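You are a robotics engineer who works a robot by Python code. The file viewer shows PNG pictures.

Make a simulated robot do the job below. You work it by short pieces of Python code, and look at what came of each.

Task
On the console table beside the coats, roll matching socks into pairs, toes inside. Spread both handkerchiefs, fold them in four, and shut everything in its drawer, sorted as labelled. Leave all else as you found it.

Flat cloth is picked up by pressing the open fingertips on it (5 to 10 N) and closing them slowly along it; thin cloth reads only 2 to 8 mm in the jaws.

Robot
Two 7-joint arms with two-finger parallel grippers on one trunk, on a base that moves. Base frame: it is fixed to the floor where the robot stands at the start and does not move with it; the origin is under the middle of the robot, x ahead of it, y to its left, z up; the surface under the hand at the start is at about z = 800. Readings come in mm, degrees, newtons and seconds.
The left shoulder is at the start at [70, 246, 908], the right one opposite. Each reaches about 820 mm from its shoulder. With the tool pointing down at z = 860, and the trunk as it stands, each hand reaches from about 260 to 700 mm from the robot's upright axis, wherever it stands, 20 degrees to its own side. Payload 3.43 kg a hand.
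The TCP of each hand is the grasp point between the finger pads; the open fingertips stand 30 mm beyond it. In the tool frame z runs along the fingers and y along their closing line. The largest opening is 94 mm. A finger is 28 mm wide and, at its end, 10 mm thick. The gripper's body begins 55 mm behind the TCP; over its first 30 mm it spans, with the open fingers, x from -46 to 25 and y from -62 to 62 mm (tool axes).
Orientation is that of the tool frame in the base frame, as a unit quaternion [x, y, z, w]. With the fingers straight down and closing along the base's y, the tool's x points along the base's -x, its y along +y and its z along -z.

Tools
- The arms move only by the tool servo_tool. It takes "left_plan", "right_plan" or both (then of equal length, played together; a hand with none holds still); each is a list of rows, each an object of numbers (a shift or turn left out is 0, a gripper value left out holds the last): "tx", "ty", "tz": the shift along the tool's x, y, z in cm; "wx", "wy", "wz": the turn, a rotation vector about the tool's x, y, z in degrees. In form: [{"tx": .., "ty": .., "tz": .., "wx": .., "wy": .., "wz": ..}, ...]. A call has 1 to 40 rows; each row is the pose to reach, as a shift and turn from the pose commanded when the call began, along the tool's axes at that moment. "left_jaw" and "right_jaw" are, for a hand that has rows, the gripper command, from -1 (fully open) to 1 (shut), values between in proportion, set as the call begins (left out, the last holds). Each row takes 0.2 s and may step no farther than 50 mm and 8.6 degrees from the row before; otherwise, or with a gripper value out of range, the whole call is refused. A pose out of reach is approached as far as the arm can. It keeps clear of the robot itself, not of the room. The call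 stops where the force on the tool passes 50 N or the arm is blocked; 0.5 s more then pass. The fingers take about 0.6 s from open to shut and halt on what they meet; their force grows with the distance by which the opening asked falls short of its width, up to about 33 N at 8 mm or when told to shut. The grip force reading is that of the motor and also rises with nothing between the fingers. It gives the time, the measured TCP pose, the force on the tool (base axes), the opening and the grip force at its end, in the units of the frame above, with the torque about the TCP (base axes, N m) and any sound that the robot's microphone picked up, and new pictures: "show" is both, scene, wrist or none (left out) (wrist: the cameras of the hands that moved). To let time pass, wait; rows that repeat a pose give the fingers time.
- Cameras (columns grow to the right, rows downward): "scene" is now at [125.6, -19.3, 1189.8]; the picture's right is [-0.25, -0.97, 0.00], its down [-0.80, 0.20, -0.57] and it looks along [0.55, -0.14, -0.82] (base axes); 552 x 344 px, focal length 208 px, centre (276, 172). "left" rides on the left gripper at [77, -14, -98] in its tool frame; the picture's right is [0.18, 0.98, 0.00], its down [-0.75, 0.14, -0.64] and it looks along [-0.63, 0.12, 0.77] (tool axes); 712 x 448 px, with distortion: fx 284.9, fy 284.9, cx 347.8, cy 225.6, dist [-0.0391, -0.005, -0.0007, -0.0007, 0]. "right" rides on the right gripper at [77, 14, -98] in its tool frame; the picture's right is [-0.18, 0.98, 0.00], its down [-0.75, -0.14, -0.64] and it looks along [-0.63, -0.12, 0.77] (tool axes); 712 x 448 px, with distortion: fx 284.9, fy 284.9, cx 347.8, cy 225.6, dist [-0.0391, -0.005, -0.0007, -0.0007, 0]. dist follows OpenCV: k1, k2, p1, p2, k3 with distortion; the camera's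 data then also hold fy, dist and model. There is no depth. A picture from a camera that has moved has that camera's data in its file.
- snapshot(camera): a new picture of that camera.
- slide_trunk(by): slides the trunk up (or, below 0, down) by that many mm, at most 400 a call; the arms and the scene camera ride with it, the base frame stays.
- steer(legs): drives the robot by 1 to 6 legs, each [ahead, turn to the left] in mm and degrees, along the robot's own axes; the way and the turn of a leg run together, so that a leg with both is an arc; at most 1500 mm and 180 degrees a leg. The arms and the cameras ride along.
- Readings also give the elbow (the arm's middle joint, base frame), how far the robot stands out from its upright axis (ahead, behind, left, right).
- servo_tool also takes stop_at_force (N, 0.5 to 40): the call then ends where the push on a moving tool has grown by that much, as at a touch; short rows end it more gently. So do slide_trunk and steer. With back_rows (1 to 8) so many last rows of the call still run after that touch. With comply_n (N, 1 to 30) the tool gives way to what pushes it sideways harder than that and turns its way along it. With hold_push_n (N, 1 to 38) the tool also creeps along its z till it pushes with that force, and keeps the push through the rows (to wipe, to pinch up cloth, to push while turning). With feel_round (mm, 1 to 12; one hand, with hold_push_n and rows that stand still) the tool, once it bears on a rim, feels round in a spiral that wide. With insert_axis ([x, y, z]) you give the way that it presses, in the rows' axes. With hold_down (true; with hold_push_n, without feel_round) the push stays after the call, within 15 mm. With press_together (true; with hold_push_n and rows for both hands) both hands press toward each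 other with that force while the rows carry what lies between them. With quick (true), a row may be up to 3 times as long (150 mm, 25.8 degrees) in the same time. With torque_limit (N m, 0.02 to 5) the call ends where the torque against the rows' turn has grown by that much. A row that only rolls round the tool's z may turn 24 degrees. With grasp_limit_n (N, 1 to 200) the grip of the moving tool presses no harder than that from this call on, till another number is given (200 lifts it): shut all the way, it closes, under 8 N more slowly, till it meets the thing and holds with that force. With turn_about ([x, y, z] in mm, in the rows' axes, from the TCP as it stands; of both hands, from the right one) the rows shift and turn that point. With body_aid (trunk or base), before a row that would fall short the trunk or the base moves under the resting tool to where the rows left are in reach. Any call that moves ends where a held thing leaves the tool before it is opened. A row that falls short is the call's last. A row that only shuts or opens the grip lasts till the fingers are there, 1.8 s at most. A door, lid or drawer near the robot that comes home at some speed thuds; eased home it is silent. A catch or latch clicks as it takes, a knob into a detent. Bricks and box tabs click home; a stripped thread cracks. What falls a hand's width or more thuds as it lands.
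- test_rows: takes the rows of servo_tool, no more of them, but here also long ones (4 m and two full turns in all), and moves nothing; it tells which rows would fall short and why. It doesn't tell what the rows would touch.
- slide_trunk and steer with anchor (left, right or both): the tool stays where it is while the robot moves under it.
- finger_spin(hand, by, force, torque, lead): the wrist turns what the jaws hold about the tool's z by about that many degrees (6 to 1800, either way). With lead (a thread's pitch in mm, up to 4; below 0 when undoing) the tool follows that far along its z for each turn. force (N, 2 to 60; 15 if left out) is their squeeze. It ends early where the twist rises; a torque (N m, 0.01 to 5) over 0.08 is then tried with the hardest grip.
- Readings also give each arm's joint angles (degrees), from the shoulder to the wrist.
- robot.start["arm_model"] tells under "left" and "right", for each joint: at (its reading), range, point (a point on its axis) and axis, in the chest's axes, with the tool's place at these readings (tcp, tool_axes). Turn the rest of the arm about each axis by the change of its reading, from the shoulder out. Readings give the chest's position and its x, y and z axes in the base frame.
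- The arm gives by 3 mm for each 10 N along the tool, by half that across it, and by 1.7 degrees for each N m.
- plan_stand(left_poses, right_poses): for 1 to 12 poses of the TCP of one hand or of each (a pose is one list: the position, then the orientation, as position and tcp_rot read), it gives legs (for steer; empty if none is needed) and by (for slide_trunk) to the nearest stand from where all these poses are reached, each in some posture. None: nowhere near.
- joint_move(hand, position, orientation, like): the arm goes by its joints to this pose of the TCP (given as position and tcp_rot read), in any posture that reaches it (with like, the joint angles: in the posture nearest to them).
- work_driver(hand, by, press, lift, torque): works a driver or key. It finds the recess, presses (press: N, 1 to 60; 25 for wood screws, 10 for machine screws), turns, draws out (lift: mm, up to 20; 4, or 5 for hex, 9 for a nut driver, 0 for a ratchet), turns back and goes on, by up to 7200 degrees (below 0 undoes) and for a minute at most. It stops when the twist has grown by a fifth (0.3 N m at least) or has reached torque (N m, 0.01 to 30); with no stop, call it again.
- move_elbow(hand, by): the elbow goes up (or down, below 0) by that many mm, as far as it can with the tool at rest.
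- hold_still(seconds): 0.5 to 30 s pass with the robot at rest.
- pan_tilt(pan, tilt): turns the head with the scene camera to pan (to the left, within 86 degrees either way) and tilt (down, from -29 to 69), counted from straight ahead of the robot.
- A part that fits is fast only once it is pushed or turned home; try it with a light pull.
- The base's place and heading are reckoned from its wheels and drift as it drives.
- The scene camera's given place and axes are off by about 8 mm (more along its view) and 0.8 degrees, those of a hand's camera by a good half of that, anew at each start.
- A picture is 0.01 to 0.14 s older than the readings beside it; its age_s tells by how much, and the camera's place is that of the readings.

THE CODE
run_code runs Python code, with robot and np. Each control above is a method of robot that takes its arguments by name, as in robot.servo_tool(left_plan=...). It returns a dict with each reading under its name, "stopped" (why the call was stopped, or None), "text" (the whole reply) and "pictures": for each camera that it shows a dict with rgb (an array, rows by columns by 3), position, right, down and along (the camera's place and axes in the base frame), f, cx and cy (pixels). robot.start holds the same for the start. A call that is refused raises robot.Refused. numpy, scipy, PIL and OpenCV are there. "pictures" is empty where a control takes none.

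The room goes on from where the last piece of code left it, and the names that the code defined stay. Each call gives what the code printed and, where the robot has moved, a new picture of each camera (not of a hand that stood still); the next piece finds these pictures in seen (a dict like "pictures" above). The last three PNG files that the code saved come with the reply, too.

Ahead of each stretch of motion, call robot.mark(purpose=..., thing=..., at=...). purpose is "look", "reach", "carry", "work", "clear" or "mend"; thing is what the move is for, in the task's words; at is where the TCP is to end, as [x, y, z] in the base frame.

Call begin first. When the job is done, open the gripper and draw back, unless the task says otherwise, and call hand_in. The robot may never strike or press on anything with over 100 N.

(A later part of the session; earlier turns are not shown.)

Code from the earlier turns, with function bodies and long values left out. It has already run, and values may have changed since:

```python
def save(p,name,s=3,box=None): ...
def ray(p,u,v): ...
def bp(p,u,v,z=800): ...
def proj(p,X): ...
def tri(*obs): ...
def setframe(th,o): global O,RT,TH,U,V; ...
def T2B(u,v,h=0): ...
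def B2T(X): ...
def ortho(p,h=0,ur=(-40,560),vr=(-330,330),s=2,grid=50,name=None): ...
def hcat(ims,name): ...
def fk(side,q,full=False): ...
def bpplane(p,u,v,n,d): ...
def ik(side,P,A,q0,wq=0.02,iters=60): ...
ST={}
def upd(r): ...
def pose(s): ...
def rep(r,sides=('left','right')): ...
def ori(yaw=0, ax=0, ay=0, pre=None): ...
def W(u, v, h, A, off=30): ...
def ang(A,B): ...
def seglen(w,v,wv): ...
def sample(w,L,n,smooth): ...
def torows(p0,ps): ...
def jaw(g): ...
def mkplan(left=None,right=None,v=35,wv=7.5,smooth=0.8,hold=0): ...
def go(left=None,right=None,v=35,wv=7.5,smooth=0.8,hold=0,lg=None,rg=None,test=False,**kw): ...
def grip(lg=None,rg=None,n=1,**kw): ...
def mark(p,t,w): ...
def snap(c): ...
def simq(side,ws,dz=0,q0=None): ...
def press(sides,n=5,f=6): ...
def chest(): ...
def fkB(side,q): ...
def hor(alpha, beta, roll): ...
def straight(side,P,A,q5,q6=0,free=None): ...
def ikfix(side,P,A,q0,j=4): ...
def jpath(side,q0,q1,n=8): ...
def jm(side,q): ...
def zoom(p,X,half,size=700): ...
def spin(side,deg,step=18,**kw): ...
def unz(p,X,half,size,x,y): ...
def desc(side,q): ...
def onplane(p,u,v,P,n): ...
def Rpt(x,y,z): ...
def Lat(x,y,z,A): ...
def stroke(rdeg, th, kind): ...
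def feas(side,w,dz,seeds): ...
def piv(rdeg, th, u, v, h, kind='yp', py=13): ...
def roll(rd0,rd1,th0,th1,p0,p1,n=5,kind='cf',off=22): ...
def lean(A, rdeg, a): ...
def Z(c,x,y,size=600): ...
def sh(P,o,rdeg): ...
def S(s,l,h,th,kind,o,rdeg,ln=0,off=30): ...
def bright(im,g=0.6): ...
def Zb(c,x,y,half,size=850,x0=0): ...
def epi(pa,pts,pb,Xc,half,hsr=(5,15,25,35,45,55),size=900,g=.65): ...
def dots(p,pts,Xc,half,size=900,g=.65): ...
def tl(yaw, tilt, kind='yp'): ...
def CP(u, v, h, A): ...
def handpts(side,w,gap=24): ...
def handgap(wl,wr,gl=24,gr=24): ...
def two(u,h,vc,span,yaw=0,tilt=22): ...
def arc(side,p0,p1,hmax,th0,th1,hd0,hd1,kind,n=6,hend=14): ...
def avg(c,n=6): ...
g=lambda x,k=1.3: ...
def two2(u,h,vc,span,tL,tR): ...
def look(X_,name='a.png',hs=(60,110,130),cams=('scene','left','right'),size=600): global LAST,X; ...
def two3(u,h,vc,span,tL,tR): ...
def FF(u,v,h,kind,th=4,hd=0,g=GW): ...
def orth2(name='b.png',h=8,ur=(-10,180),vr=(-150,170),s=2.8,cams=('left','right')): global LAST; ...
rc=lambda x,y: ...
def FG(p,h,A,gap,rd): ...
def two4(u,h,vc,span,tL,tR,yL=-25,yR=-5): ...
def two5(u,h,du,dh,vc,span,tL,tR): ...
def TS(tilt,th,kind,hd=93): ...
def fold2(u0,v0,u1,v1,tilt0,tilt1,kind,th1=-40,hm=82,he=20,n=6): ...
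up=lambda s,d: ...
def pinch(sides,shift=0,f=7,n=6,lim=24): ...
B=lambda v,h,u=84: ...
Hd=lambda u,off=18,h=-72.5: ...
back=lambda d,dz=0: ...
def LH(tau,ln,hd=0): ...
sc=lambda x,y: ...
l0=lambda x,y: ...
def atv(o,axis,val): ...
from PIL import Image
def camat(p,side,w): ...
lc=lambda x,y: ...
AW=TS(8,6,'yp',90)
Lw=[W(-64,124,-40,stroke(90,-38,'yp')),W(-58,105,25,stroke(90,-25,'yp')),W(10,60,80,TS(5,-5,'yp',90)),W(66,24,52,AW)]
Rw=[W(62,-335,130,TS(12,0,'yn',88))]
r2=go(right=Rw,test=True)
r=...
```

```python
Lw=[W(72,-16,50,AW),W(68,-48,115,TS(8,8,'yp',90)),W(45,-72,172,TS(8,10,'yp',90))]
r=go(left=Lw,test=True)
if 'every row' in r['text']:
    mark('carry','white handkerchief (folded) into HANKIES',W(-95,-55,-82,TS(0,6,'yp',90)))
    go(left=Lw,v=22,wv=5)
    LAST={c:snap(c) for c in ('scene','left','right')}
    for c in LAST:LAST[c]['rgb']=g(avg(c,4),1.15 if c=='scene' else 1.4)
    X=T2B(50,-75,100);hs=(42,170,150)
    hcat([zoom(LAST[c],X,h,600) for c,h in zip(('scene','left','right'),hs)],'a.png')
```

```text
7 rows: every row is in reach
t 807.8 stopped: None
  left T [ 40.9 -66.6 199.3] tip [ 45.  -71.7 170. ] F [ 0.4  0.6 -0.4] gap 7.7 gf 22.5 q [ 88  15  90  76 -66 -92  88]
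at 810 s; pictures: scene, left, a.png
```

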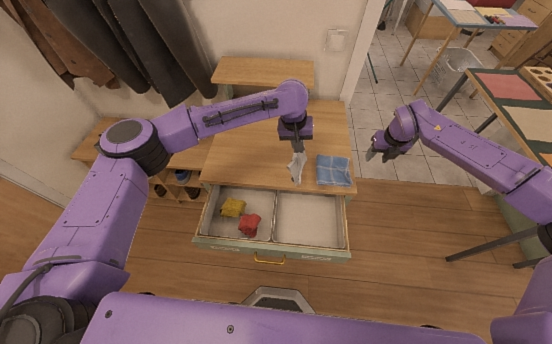

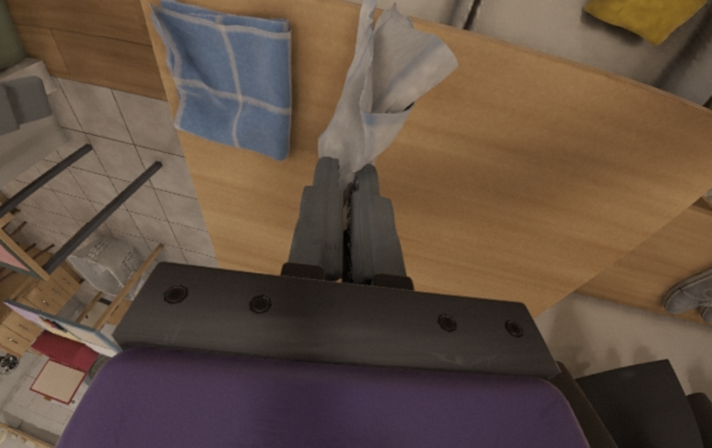

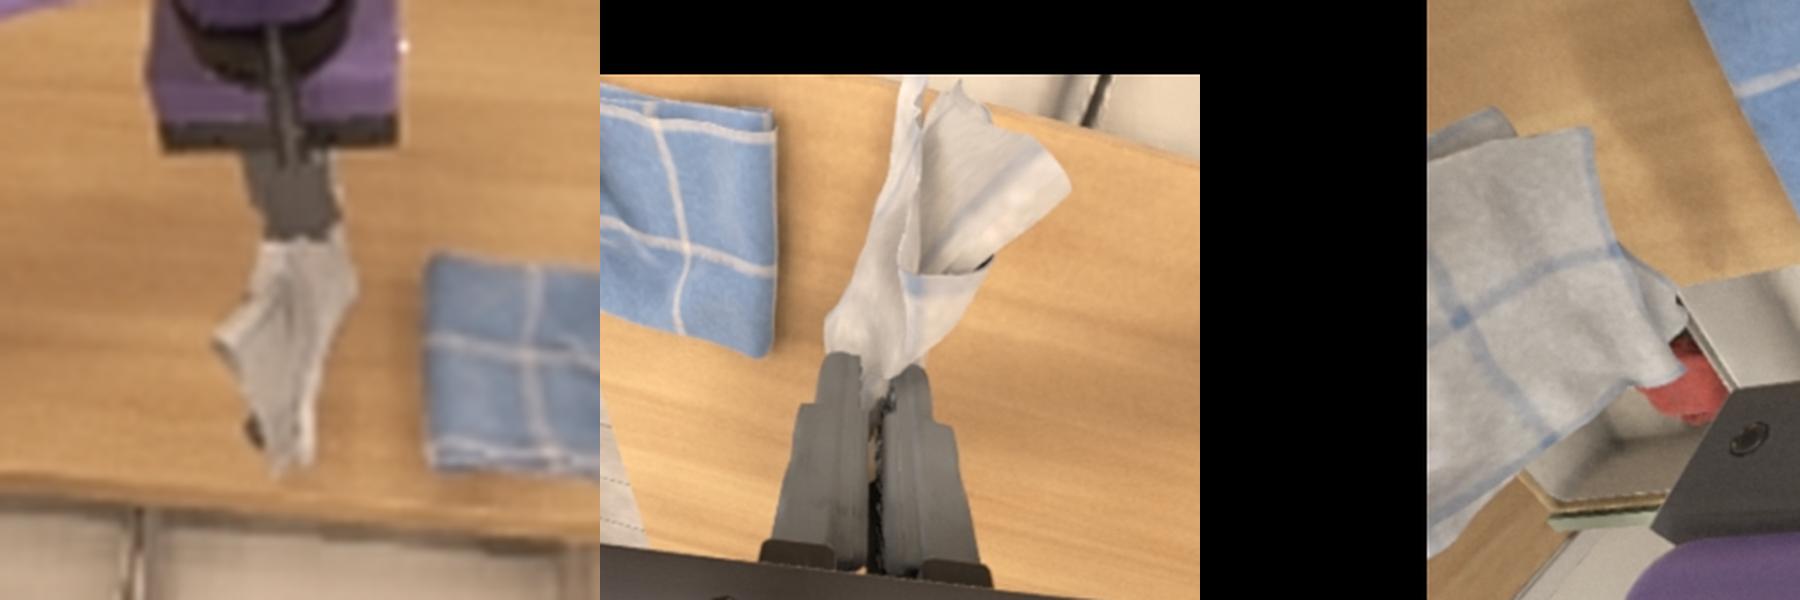

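```python
for p in [(1590,128),(1617,250),(1683,375),(1682,305),(1495,108),(1430,555)]:
    print(p,atv(Z('right',*p),1,-80),atv(Z('right',*p),1,-65))
hcat([ortho(LAST['scene'],h=-36,ur=(-240,20),vr=(-290,30),s=2.6,grid=20)[0],ortho(LAST['scene'],h=-96,ur=(-240,60),vr=(-290,30),s=2.6,grid=20)[0]],'b.png')
```

```text
(1590, 128) [ 98.9 -80.   23.7] [ 98.2 -65.   10. ]
(1617, 250) [ 44.5 -80.   46.6] [ 40.8 -65.   34.2]
(1683, 375) [-25.3 -80.   55.5] [-32.9 -65.   43.5]
(1682, 305) [  3.8 -80.   33.1] [ -2.2 -65.   19.9]
(1495, 108) [118.3 -80.   59.1] [118.6 -65.   47.3]
(1430, 555) [ -6.6 -80.  175.2] [-13.2 -65.  169.9]
at 810 s; pictures: b.png
```

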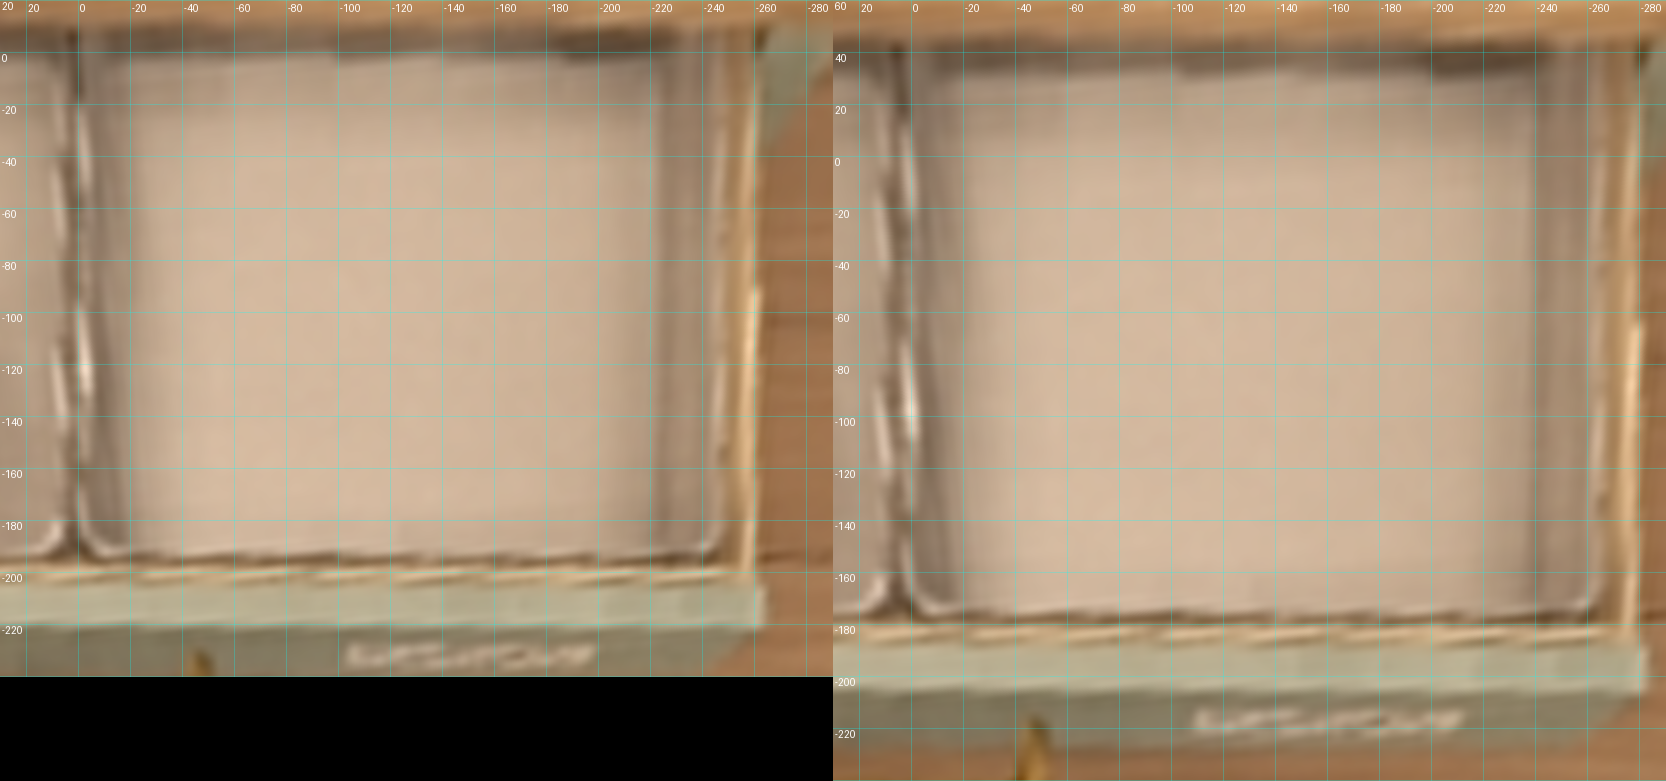

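```python
A10=TS(8,10,'yp',90)
Lw=[W(-30,-110,168,A10),W(-90,-175,130,A10),W(-93,-203,70,A10),W(-93,-203,46,A10)]
Lw2=[W(-93,-180,25,A10),W(-93,-140,-13,A10),W(-93,-100,-51,A10),W(-93,-70,-78,A10)]
r=go(left=Lw+Lw2,test=True);simq('left',Lw+Lw2);print([round(handgap(w,pose('right'))) for w in Lw+Lw2])
if 'every row' in r['text']:
    go(left=Lw,v=26,wv=5)
    LAST={c:snap(c) for c in ('scene','left','right')}
    for c in LAST:LAST[c]['rgb']=g(avg(c,3),1.15 if c=='scene' else 1.4)
    X=T2B(-93,-195,-40);hs=(42,170,110)
    hcat([zoom(LAST[c],X,h,600) for c,h in zip(('scene','left','right'),hs)],'a.png')
```

```text
15 rows: every row is in reach
left [ 90  15  87  90 -68 -90 103] err 0 0 elbow [-171.1  244.8  396.9] wrist [-60.2 -71.8 382.6]
left [ 88   5  84  91 -74 -87 113] err 0 0 elbow [-168.3  193.2  383.6] wrist [-120.2 -136.8  344.6]
left [ 82  -2  80  82 -81 -82 111] err 0 0 elbow [-174.7  160.5  349.7] wrist [-123.2 -164.8  284.6]
left [ 79  -3  79  80 -84 -79 110] err 0 0 elbow [-177.5  157.6  337. ] wrist [-123.2 -164.8  260.6]
left [ 78   1  77  84 -87 -77 109] err 0 0 elbow [-177.1  177.5  328.3] wrist [-123.2 -141.8  239.6]
left [ 75   8  74  87 -93 -72 107] err 0 0 elbow [-180.4  209.9  312.5] wrist [-123.2 -101.8  201.6]
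left [ 72  13  71  89 -98 -67 104] err 0 0 elbow [-187.9  239.2  297.4] wrist [-123.2  -61.8  163.6]
left [  70   17   70   90 -102  -63  102] err 0 0 elbow [-195.3  259.3  287.5] wrist [-123.2  -31.8  136.6]
[119, 72, 71, 77, 96, 141, 185, 217]
t 812.5 stopped: None
  left T [ -97.1 -198.    75.6] tip [ -92.8 -203.3   46.4] F [0.  0.  0.5] gap 7.2 gf 20.3 q [ 80  -2  78  81 -84 -79 110]
at 812 s; pictures: scene, left, a.png
```

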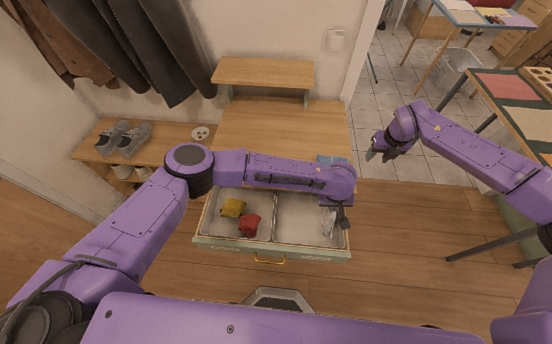

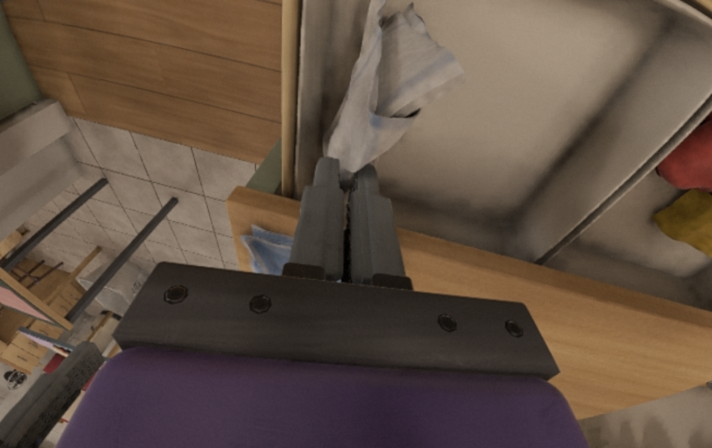

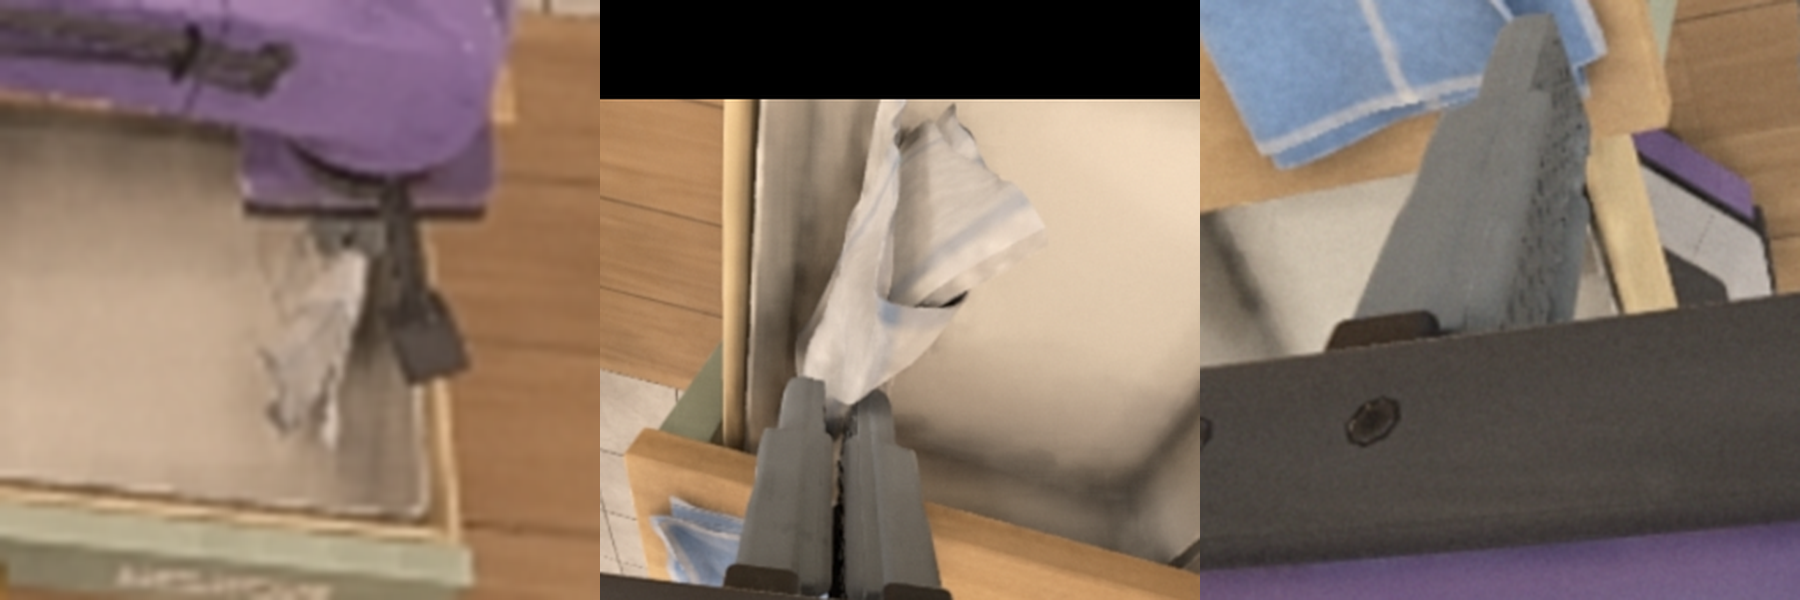

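```python
Lw2=[W(-93,-188,30,A10),W(-93,-150,0,A10),W(-93,-105,-43,A10),W(-93,-70,-76,A10)]
go(left=Lw2,v=17,wv=5)
LAST={c:snap(c) for c in ('scene','left','right')}
for c in LAST:LAST[c]['rgb']=g(avg(c,3),1.15 if c=='scene' else 1.4)
X=T2B(-93,-125,-85);hs=(42,190,110)
hcat([zoom(LAST[c],X,h,600) for c,h in zip(('scene','left','right'),hs)],'a.png')
```

```text
t 815.7 stopped: None
  left T [-97.6 -64.1 -46.7] tip [-93.6 -69.3 -76. ] F [ 0.4 -0.3 -0.6] gap 7.2 gf 20.2 q [  70   18   70   90 -101  -64  101]
at 816 s; pictures: scene, left, a.png
```

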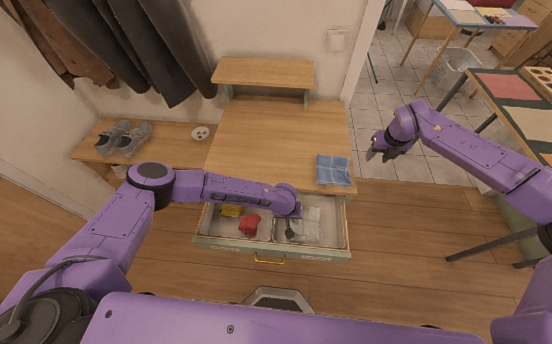

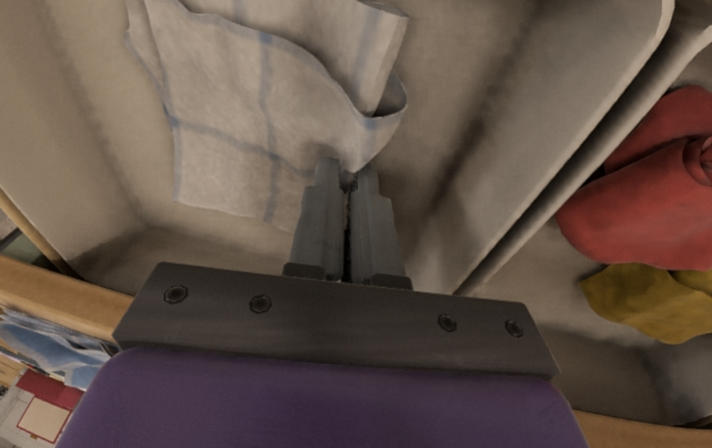

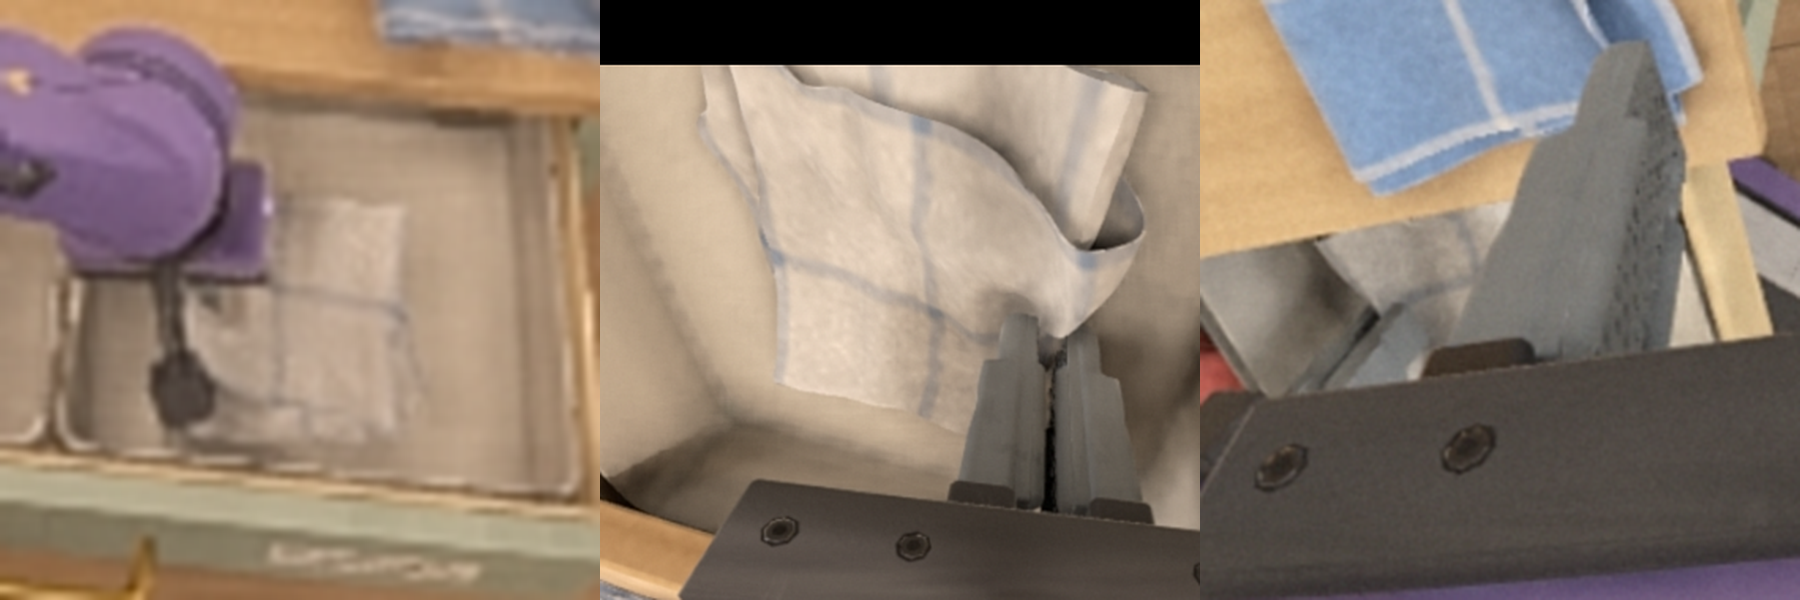

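```python
pl=LAST['left']
print([atv((pl,*p),2,-36) for p in [(660,40),(560,165),(470,265)]],[atv((pl,*p),2,-97) for p in [(520,30),(470,130)]])
r=go(left=[W(-93,-68,-90,TS(8,7,'yp',90))],v=8,stop_at_force=3)
```

```text
[array([-183.5,   -8.4,  -36. ]), array([-150.7,   -9. ,  -36. ]), array([-100.5,  -11.1,  -36. ])] [array([-170.3,  -17.5,  -97. ]), array([-127.2,  -17.5,  -97. ])]
t 817.2 stopped: None
  left T [-96.3 -64.9 -60.6] tip [-92.  -68.6 -90.1] F [ 0.1 -0.2  0.2] gap 7.2 gf 20.1 q [  69   14   68   87 -101  -65  103]
at 817 s; pictures: scene, left
```

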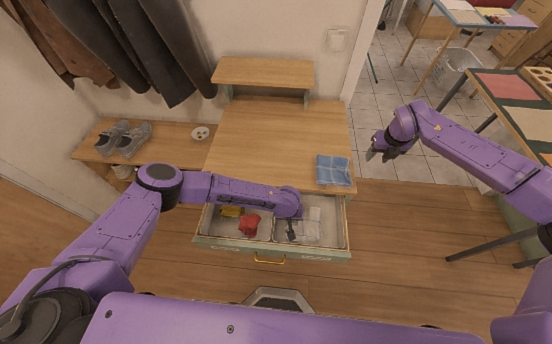

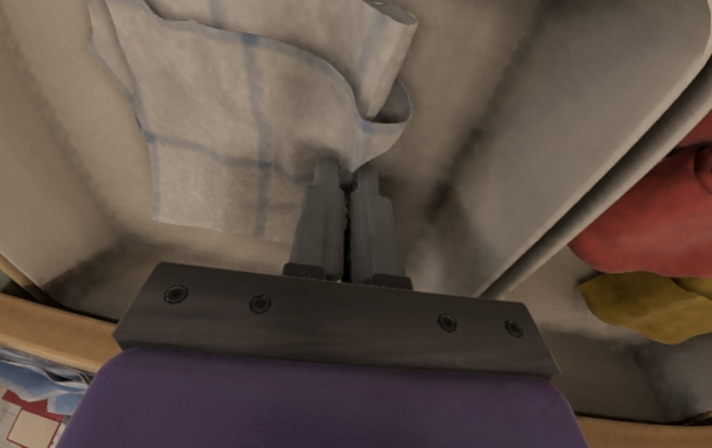

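```python
A3=TS(8,3,'yp',90)
mark('clear','white handkerchief (folded)',W(-100,-52,-40,A3))
go(left=[W(-92,-57,-89,A3)],lg=34,v=7,hold=1)
go(left=[W(-95,-57,-65,A3),W(-100,-60,-25,A3)],v=18)
LAST={c:snap(c) for c in ('scene','left','right')}
for c in LAST:LAST[c]['rgb']=g(avg(c,3),1.15 if c=='scene' else 1.4)
hcat([ortho(LAST['left'],h=-90,ur=(-200,20),vr=(-250,0),s=3.4,grid=20)[0],ortho(LAST['scene'],h=-90,ur=(-200,20),vr=(-250,0),s=3.4,grid=20)[0]],'b.png')
```

```text
t 818.5 stopped: None
  left T [-96.3 -54.8 -59.1] tip [-92.3 -56.4 -88.8] F [-0.5  0.2 -0.3] gap 34.2 gf 0.1 q [ 71  14  67  87 -99 -69 105]
t 820.1 stopped: None
  left T [-104.5  -58.8    4.1] tip [-100.3  -60.5  -25.5] F [ 0.3  0.  -0.5] gap 34.2 gf 0.1 q [ 77  17  70  97 -94 -77 110]
at 820 s; pictures: scene, left, b.png
```

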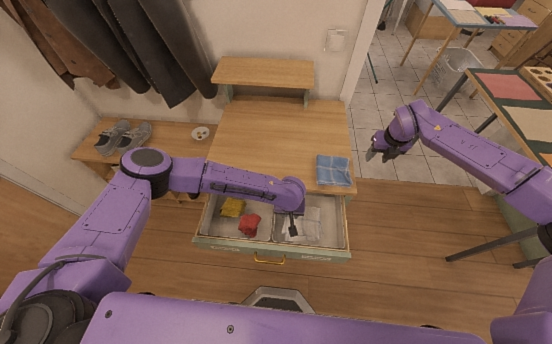

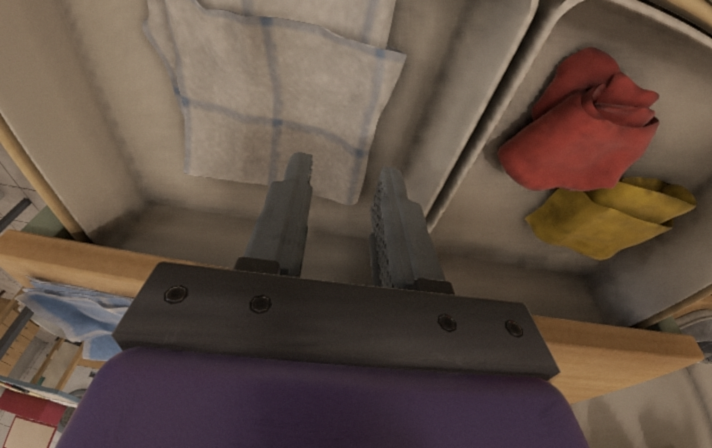

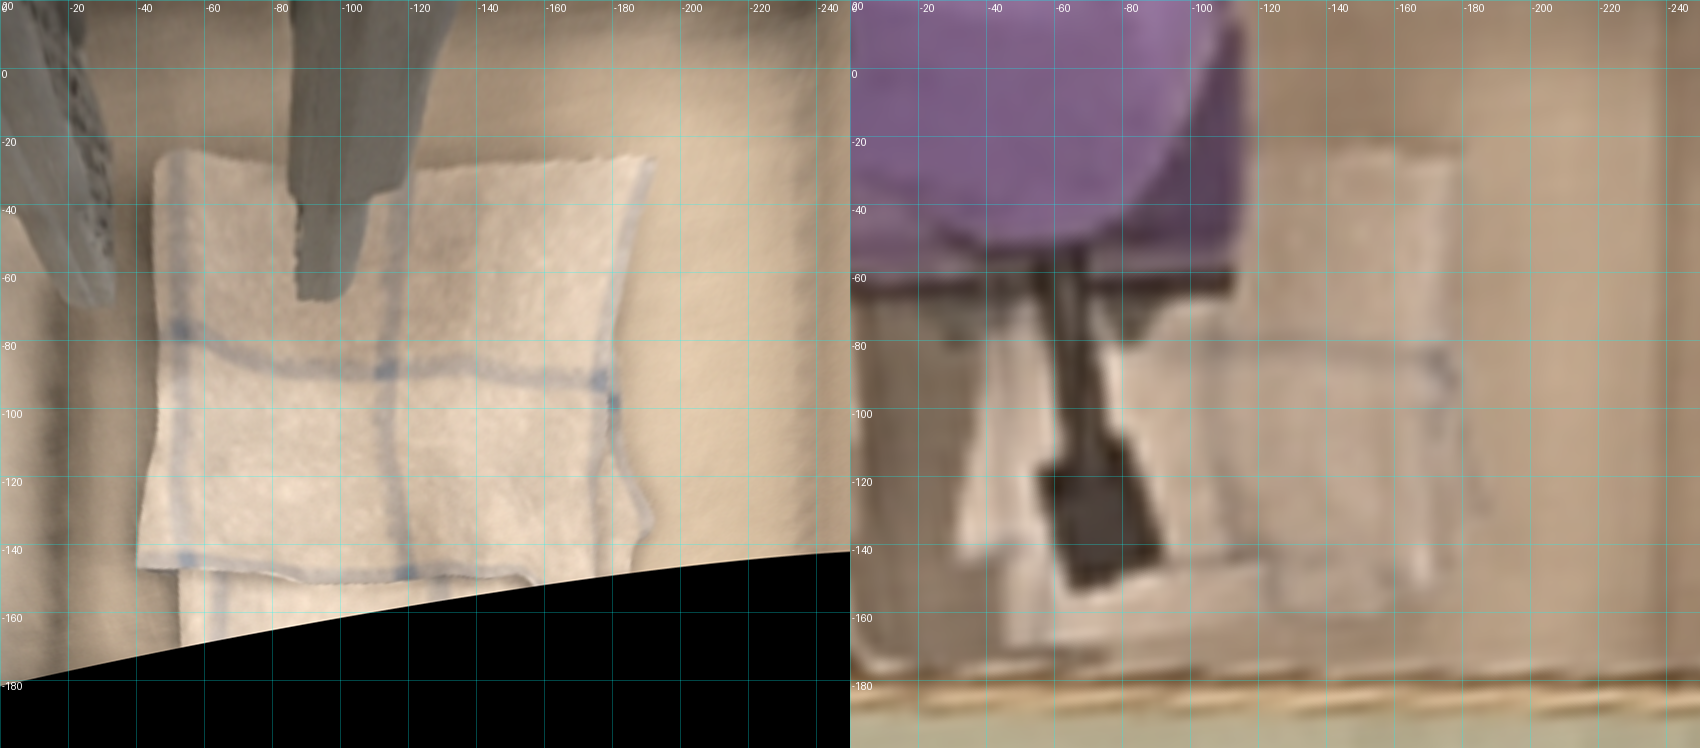

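```python
AB=TS(8,6,'yn',90)
Lw=[W(-108,-45,30,TS(8,8,'yp',90)),W(-120,150,70,TS(8,24,'yp',90))]
Rw=[W(68,-300,120,TS(11,2,'yn',89)),W(86,-160,56,AB)]
r=go(left=Lw,test=True);r2=go(right=Rw+[W(92,-160,8,AB)],test=True);simq('left',Lw);simq('right',Rw+[W(92,-160,8,AB)])
if 'every row' in r['text'] and 'every row' in r2['text']:
    mark('reach','blue handkerchief (folded)',W(92,-160,8,AB))
    go(left=Lw,right=Rw,v=34,wv=7,rg=40,grasp_limit_n=200)
    LAST={c:snap(c) for c in ('scene','left','right')}
    for c in LAST:LAST[c]['rgb']=g(avg(c,3),1.15 if c=='scene' else 1.4)
    hcat([ortho(LAST['right'],h=12,ur=(-10,200),vr=(-310,-100),s=4,grid=20)[0],ortho(LAST['scene'],h=-90,ur=(-200,20),vr=(-250,0),s=3.8,grid=20)[0]],'b.png')
```

```text
9 rows: every row is in reach
9 rows: every row is in reach
left [ 82  26  73 108 -91 -76 110] err 0 0 elbow [-189.6  300.9  349.1] wrist [-138.4  -14.4  245.7]
left [ 81  76  76 126 -79 -58  61] err 0 0 elbow [-362.5  475.6  374.6] wrist [-148.4  239.4  269.1]
right [85 47 88 87 50 92 16] err 0 0 elbow [-246.5 -483.7  374.8] wrist [  26.1 -291.6  335.8]
right [80 19 85 67 47 93 23] err 0 0 elbow [-185.5 -359.9  344. ] wrist [  55.3 -136.9  272.7]
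right [75 15 85 59 46 87 23] err 0 0 elbow [-187.5 -341.8  318.6] wrist [  61.5 -137.   224.6]
t 822.7 stopped: None
  left T [-124.4  161.8   98.5] tip [-120.5  149.7   71.3] F [-0.2 -0.9 -0.1] gap 34.2 gf 0.0 q [ 83  76  74 126 -80 -58  62]
  right T [  82.2 -156.9   85.4] tip [  86.3 -159.8   55.8] F [ 1.  -0.4  0.3] gap 39.8 gf 0.1 q [80 19 84 66 48 92 23]
at 823 s; pictures: scene, right, left, b.png
```

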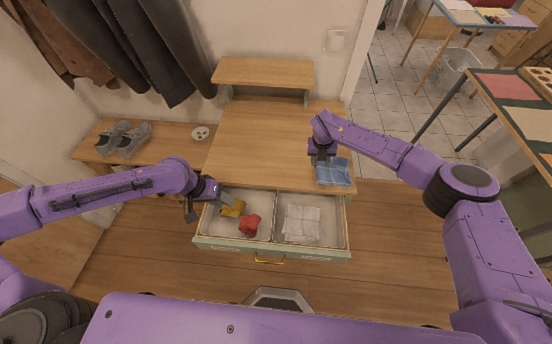

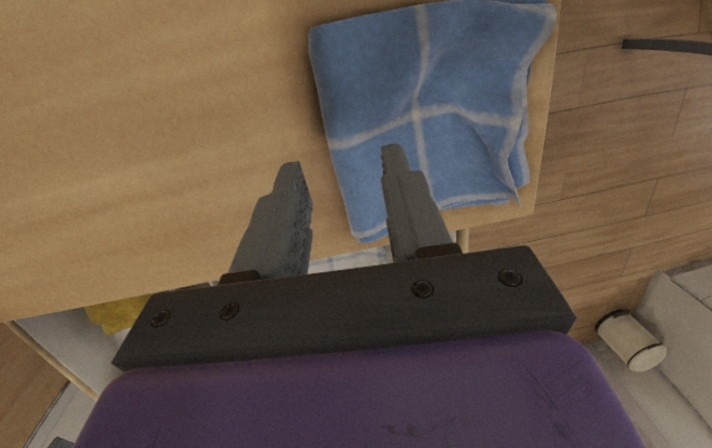

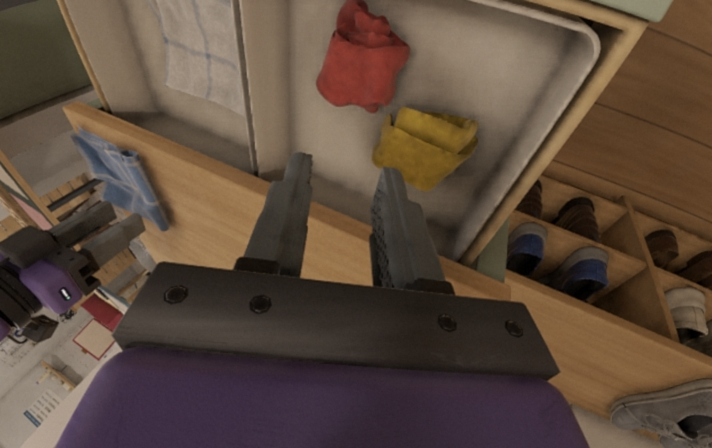

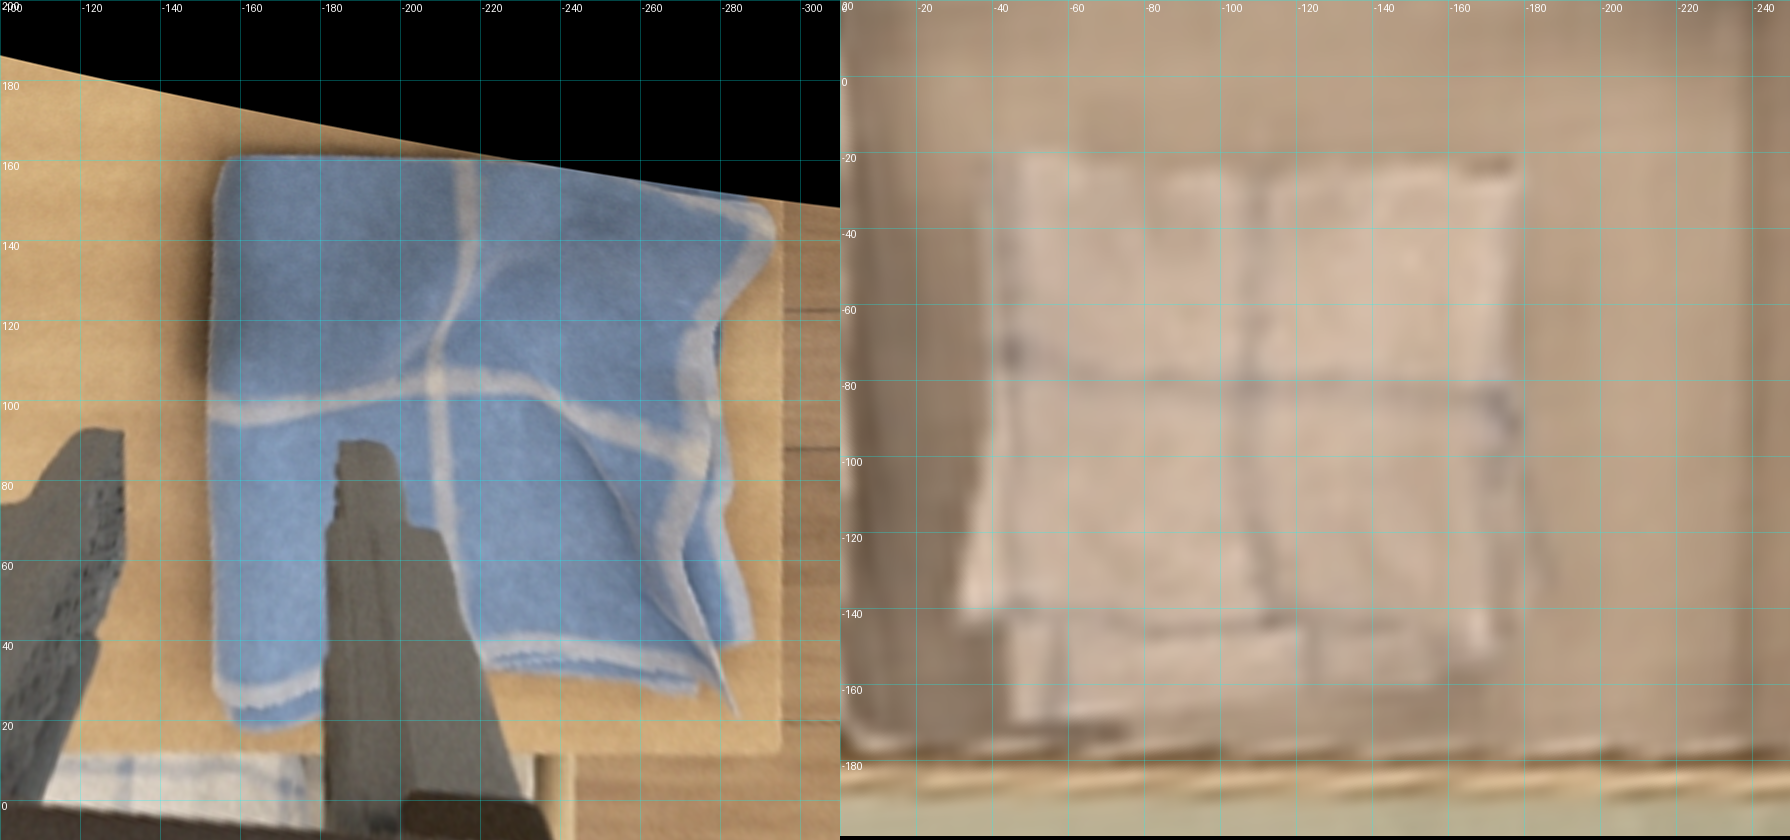

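```python
r=go(right=[W(90,-162,26,AB),W(92,-163,10,AB)],v=16,stop_at_force=5)
r=press(['right'],3,6)
pr0=snap('right')
if abs(ST['right_contact_force'][2])>3.5:
    r=rep(robot.servo_tool(right_plan=[{'ty':1.4*x} for x in [0.3,0.6,0.85,1,1,1]],right_jaw=1.0,hold_push_n=6,grasp_limit_n=22),['right'])
look(T2B(92,-190,10),hs=(36,80,150))
Image.fromarray(g(pr0['rgb'],1.4)).save('b.png')
```

```text
t 825.1 stopped: None
  right T [  88.2 -160.    40.4] tip [  92.3 -163.2   10.8] F [ 0.5 -0.1  0.4] gap 39.8 gf 0.1 q [76 16 83 59 48 87 23]
t 826.2 stopped: None
  right T [  88.2 -160.6   37.6] tip [  92.4 -163.7    8.1] F [ 0.9 -0.8  9.4] gap 39.4 gf 0.0 q [75 16 83 59 48 86 23]
t 827.7 stopped: None
  right T [  88.  -174.3   36.4] tip [  92.2 -177.6    6.9] F [1.5 1.2 4.2] gap 3.1 gf 27.3 q [76 18 83 60 48 86 22]
at 828 s; pictures: scene, right, a.png, b.png
```

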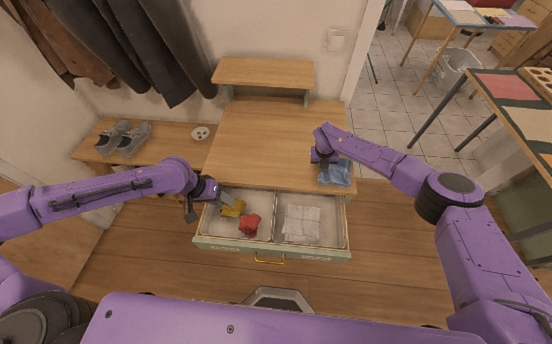

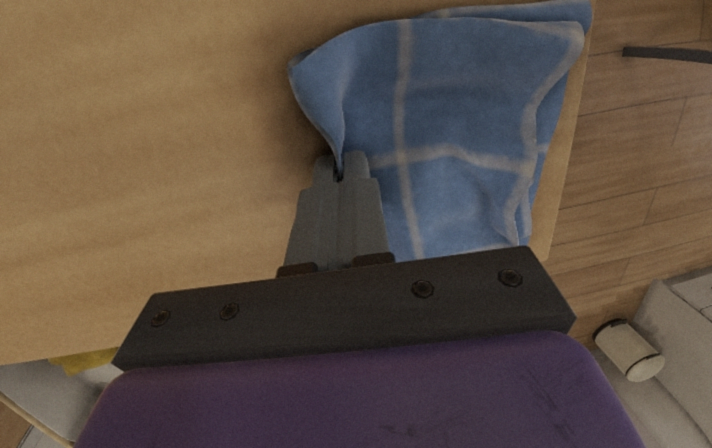

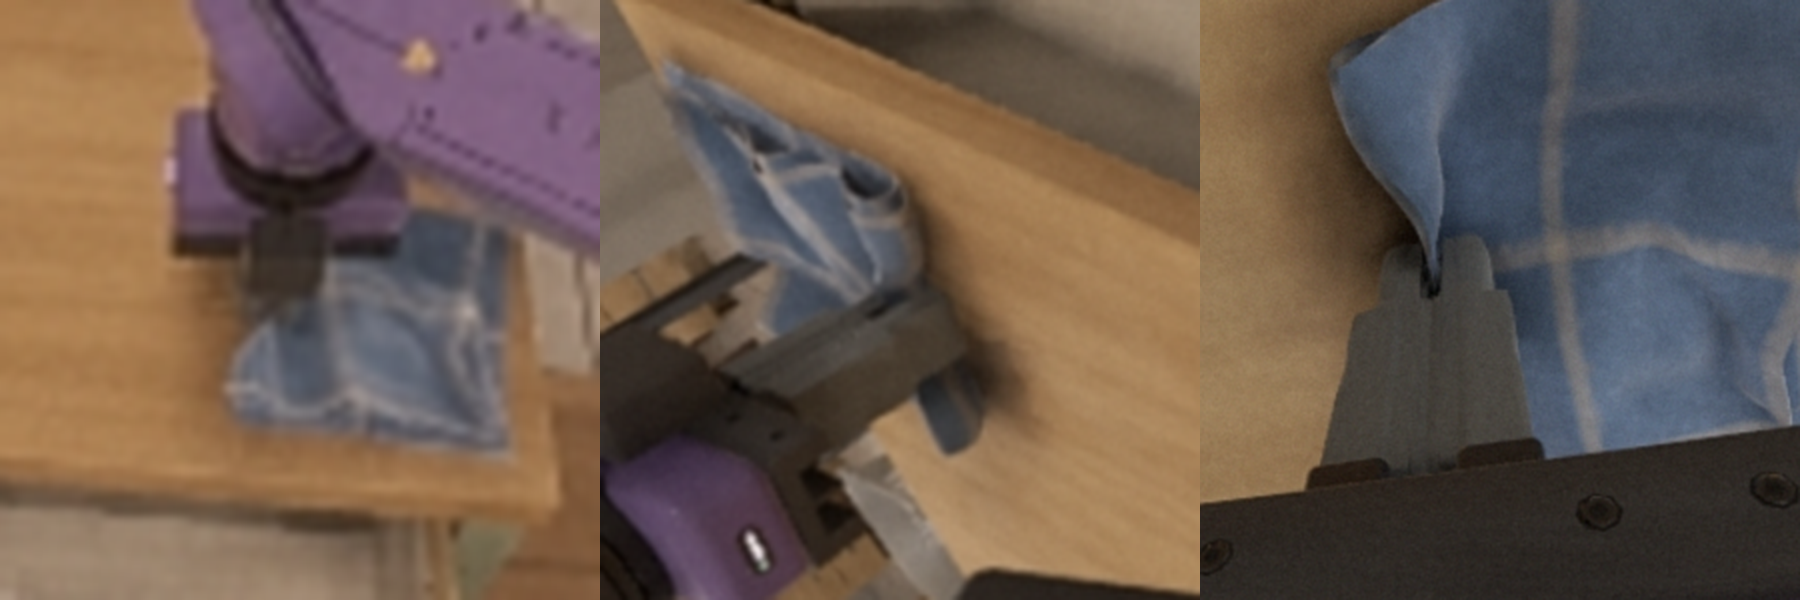

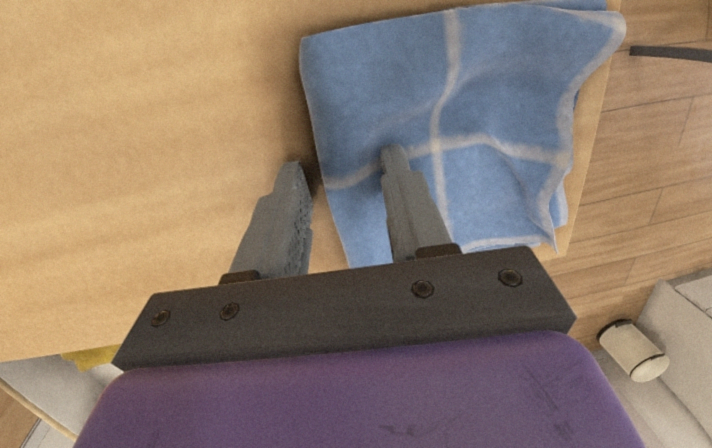

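```python
AB10=TS(8,10,'yn',90)
Rw=[W(90,-189,50,AB),W(84,-215,112,TS(8,8,'yn',90))]
r=go(right=Rw,test=True)
if 'every row' in r['text']:
    mark('carry','blue handkerchief (folded) into HANKIES',W(-93,-70,-72,AB10))
    go(right=Rw,v=20,wv=5)
    LAST={c:snap(c) for c in ('scene','left','right')}
    for c in LAST:LAST[c]['rgb']=g(avg(c,3),1.15 if c=='scene' else 1.4)
    X=T2B(88,-225,55);hs=(36,70,170)
    hcat([zoom(LAST[c],X,h,600) for c,h in zip(('scene','left','right'),hs)],'a.png')
```

```text
5 rows: every row is in reach
t 829.7 stopped: None
  right T [  80.6 -211.7  138.6] tip [  84.8 -215.7  109.2] F [ 0.8  0.1 -0.6] gap 3.1 gf 19.5 q [88 28 82 75 50 97 19]
    right off by 3.0 mm 0.3 deg
at 830 s; pictures: scene, right, a.png
```

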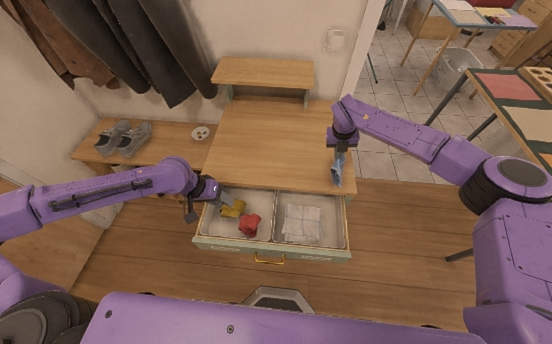

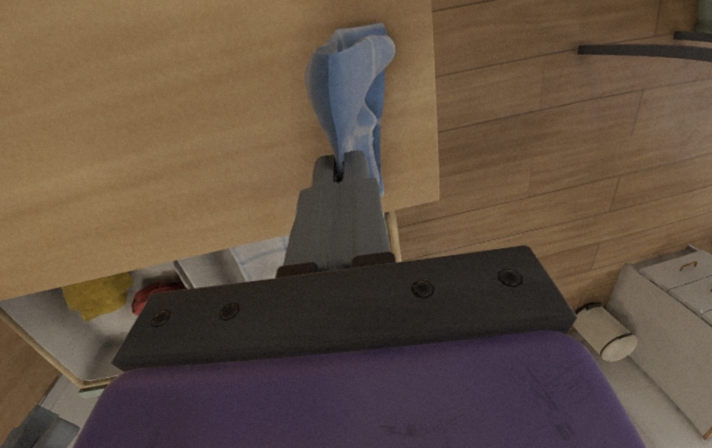

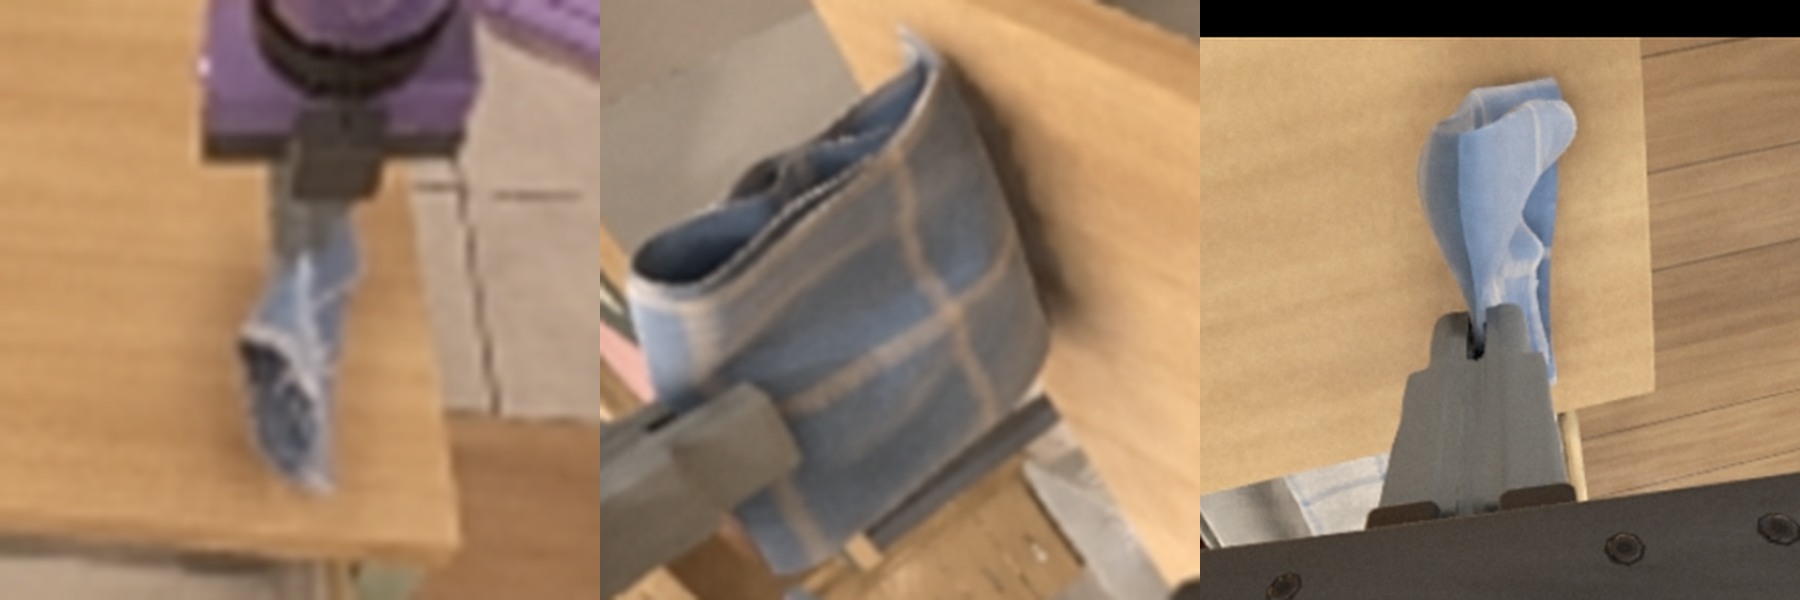

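```python
Rw=[W(72,-222,160,AB10),W(-30,-218,165,AB10),W(-90,-212,125,AB10),W(-95,-210,48,AB10)]
Rw2=[W(-95,-198,32,AB10),W(-95,-165,4,AB10),W(-95,-122,-38,AB10),W(-95,-90,-68,AB10)]
r=go(right=Rw+Rw2,test=True);simq('right',Rw+Rw2)
if 'every row' in r['text']:
    go(right=Rw,v=26,wv=5)
    LAST={c:snap(c) for c in ('scene','left','right')}
    for c in LAST:LAST[c]['rgb']=g(avg(c,3),1.15 if c=='scene' else 1.4)
    X=T2B(-93,-200,-40);hs=(42,90,170)
    hcat([zoom(LAST[c],X,h,600) for c,h in zip(('scene','left','right'),hs)],'a.png')
```

```text
15 rows: every row is in reach
right [ 94  30  81  80  50 104  18] err 0 0 elbow [-200.  -414.   410.9] wrist [  41.8 -183.8  374.5]
right [ 96  42  80 108  47 108  31] err 0 0 elbow [-231.9 -465.9  417.1] wrist [ -60.2 -179.8  379.5]
right [ 92  46  78 120  42 106  41] err 0 0 elbow [-243.  -480.8  398.1] wrist [-120.2 -173.8  339.6]
right [ 83  44  75 116  35  98  47] err 0 0 elbow [-238.8 -472.1  360.8] wrist [-125.2 -171.8  262.5]
right [ 81  41  74 114  34  97  49] err 0 0 elbow [-231.6 -460.6  351.2] wrist [-125.2 -159.8  246.5]
right [ 77  34  74 108  33  96  52] err 0 0 elbow [-216.1 -429.6  331.8] wrist [-125.2 -126.8  218.5]
right [72 24 73 99 31 94 55] err 0 0 elbow [-204.7 -384.8  302.4] wrist [-125.2  -83.8  176.6]
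right [68 17 73 90 30 92 57] err 0 0 elbow [-202.9 -349.5  281.2] wrist [-125.2  -51.8  146.5]
t 833.2 stopped: None
  right T [ -99.2 -204.7   78.4] tip [ -95.1 -210.    49.1] F [ 1.6  0.2 -0.2] gap 3.1 gf 20.1 q [ 83  44  75 116  35  99  47]
at 833 s; pictures: scene, right, a.png
```

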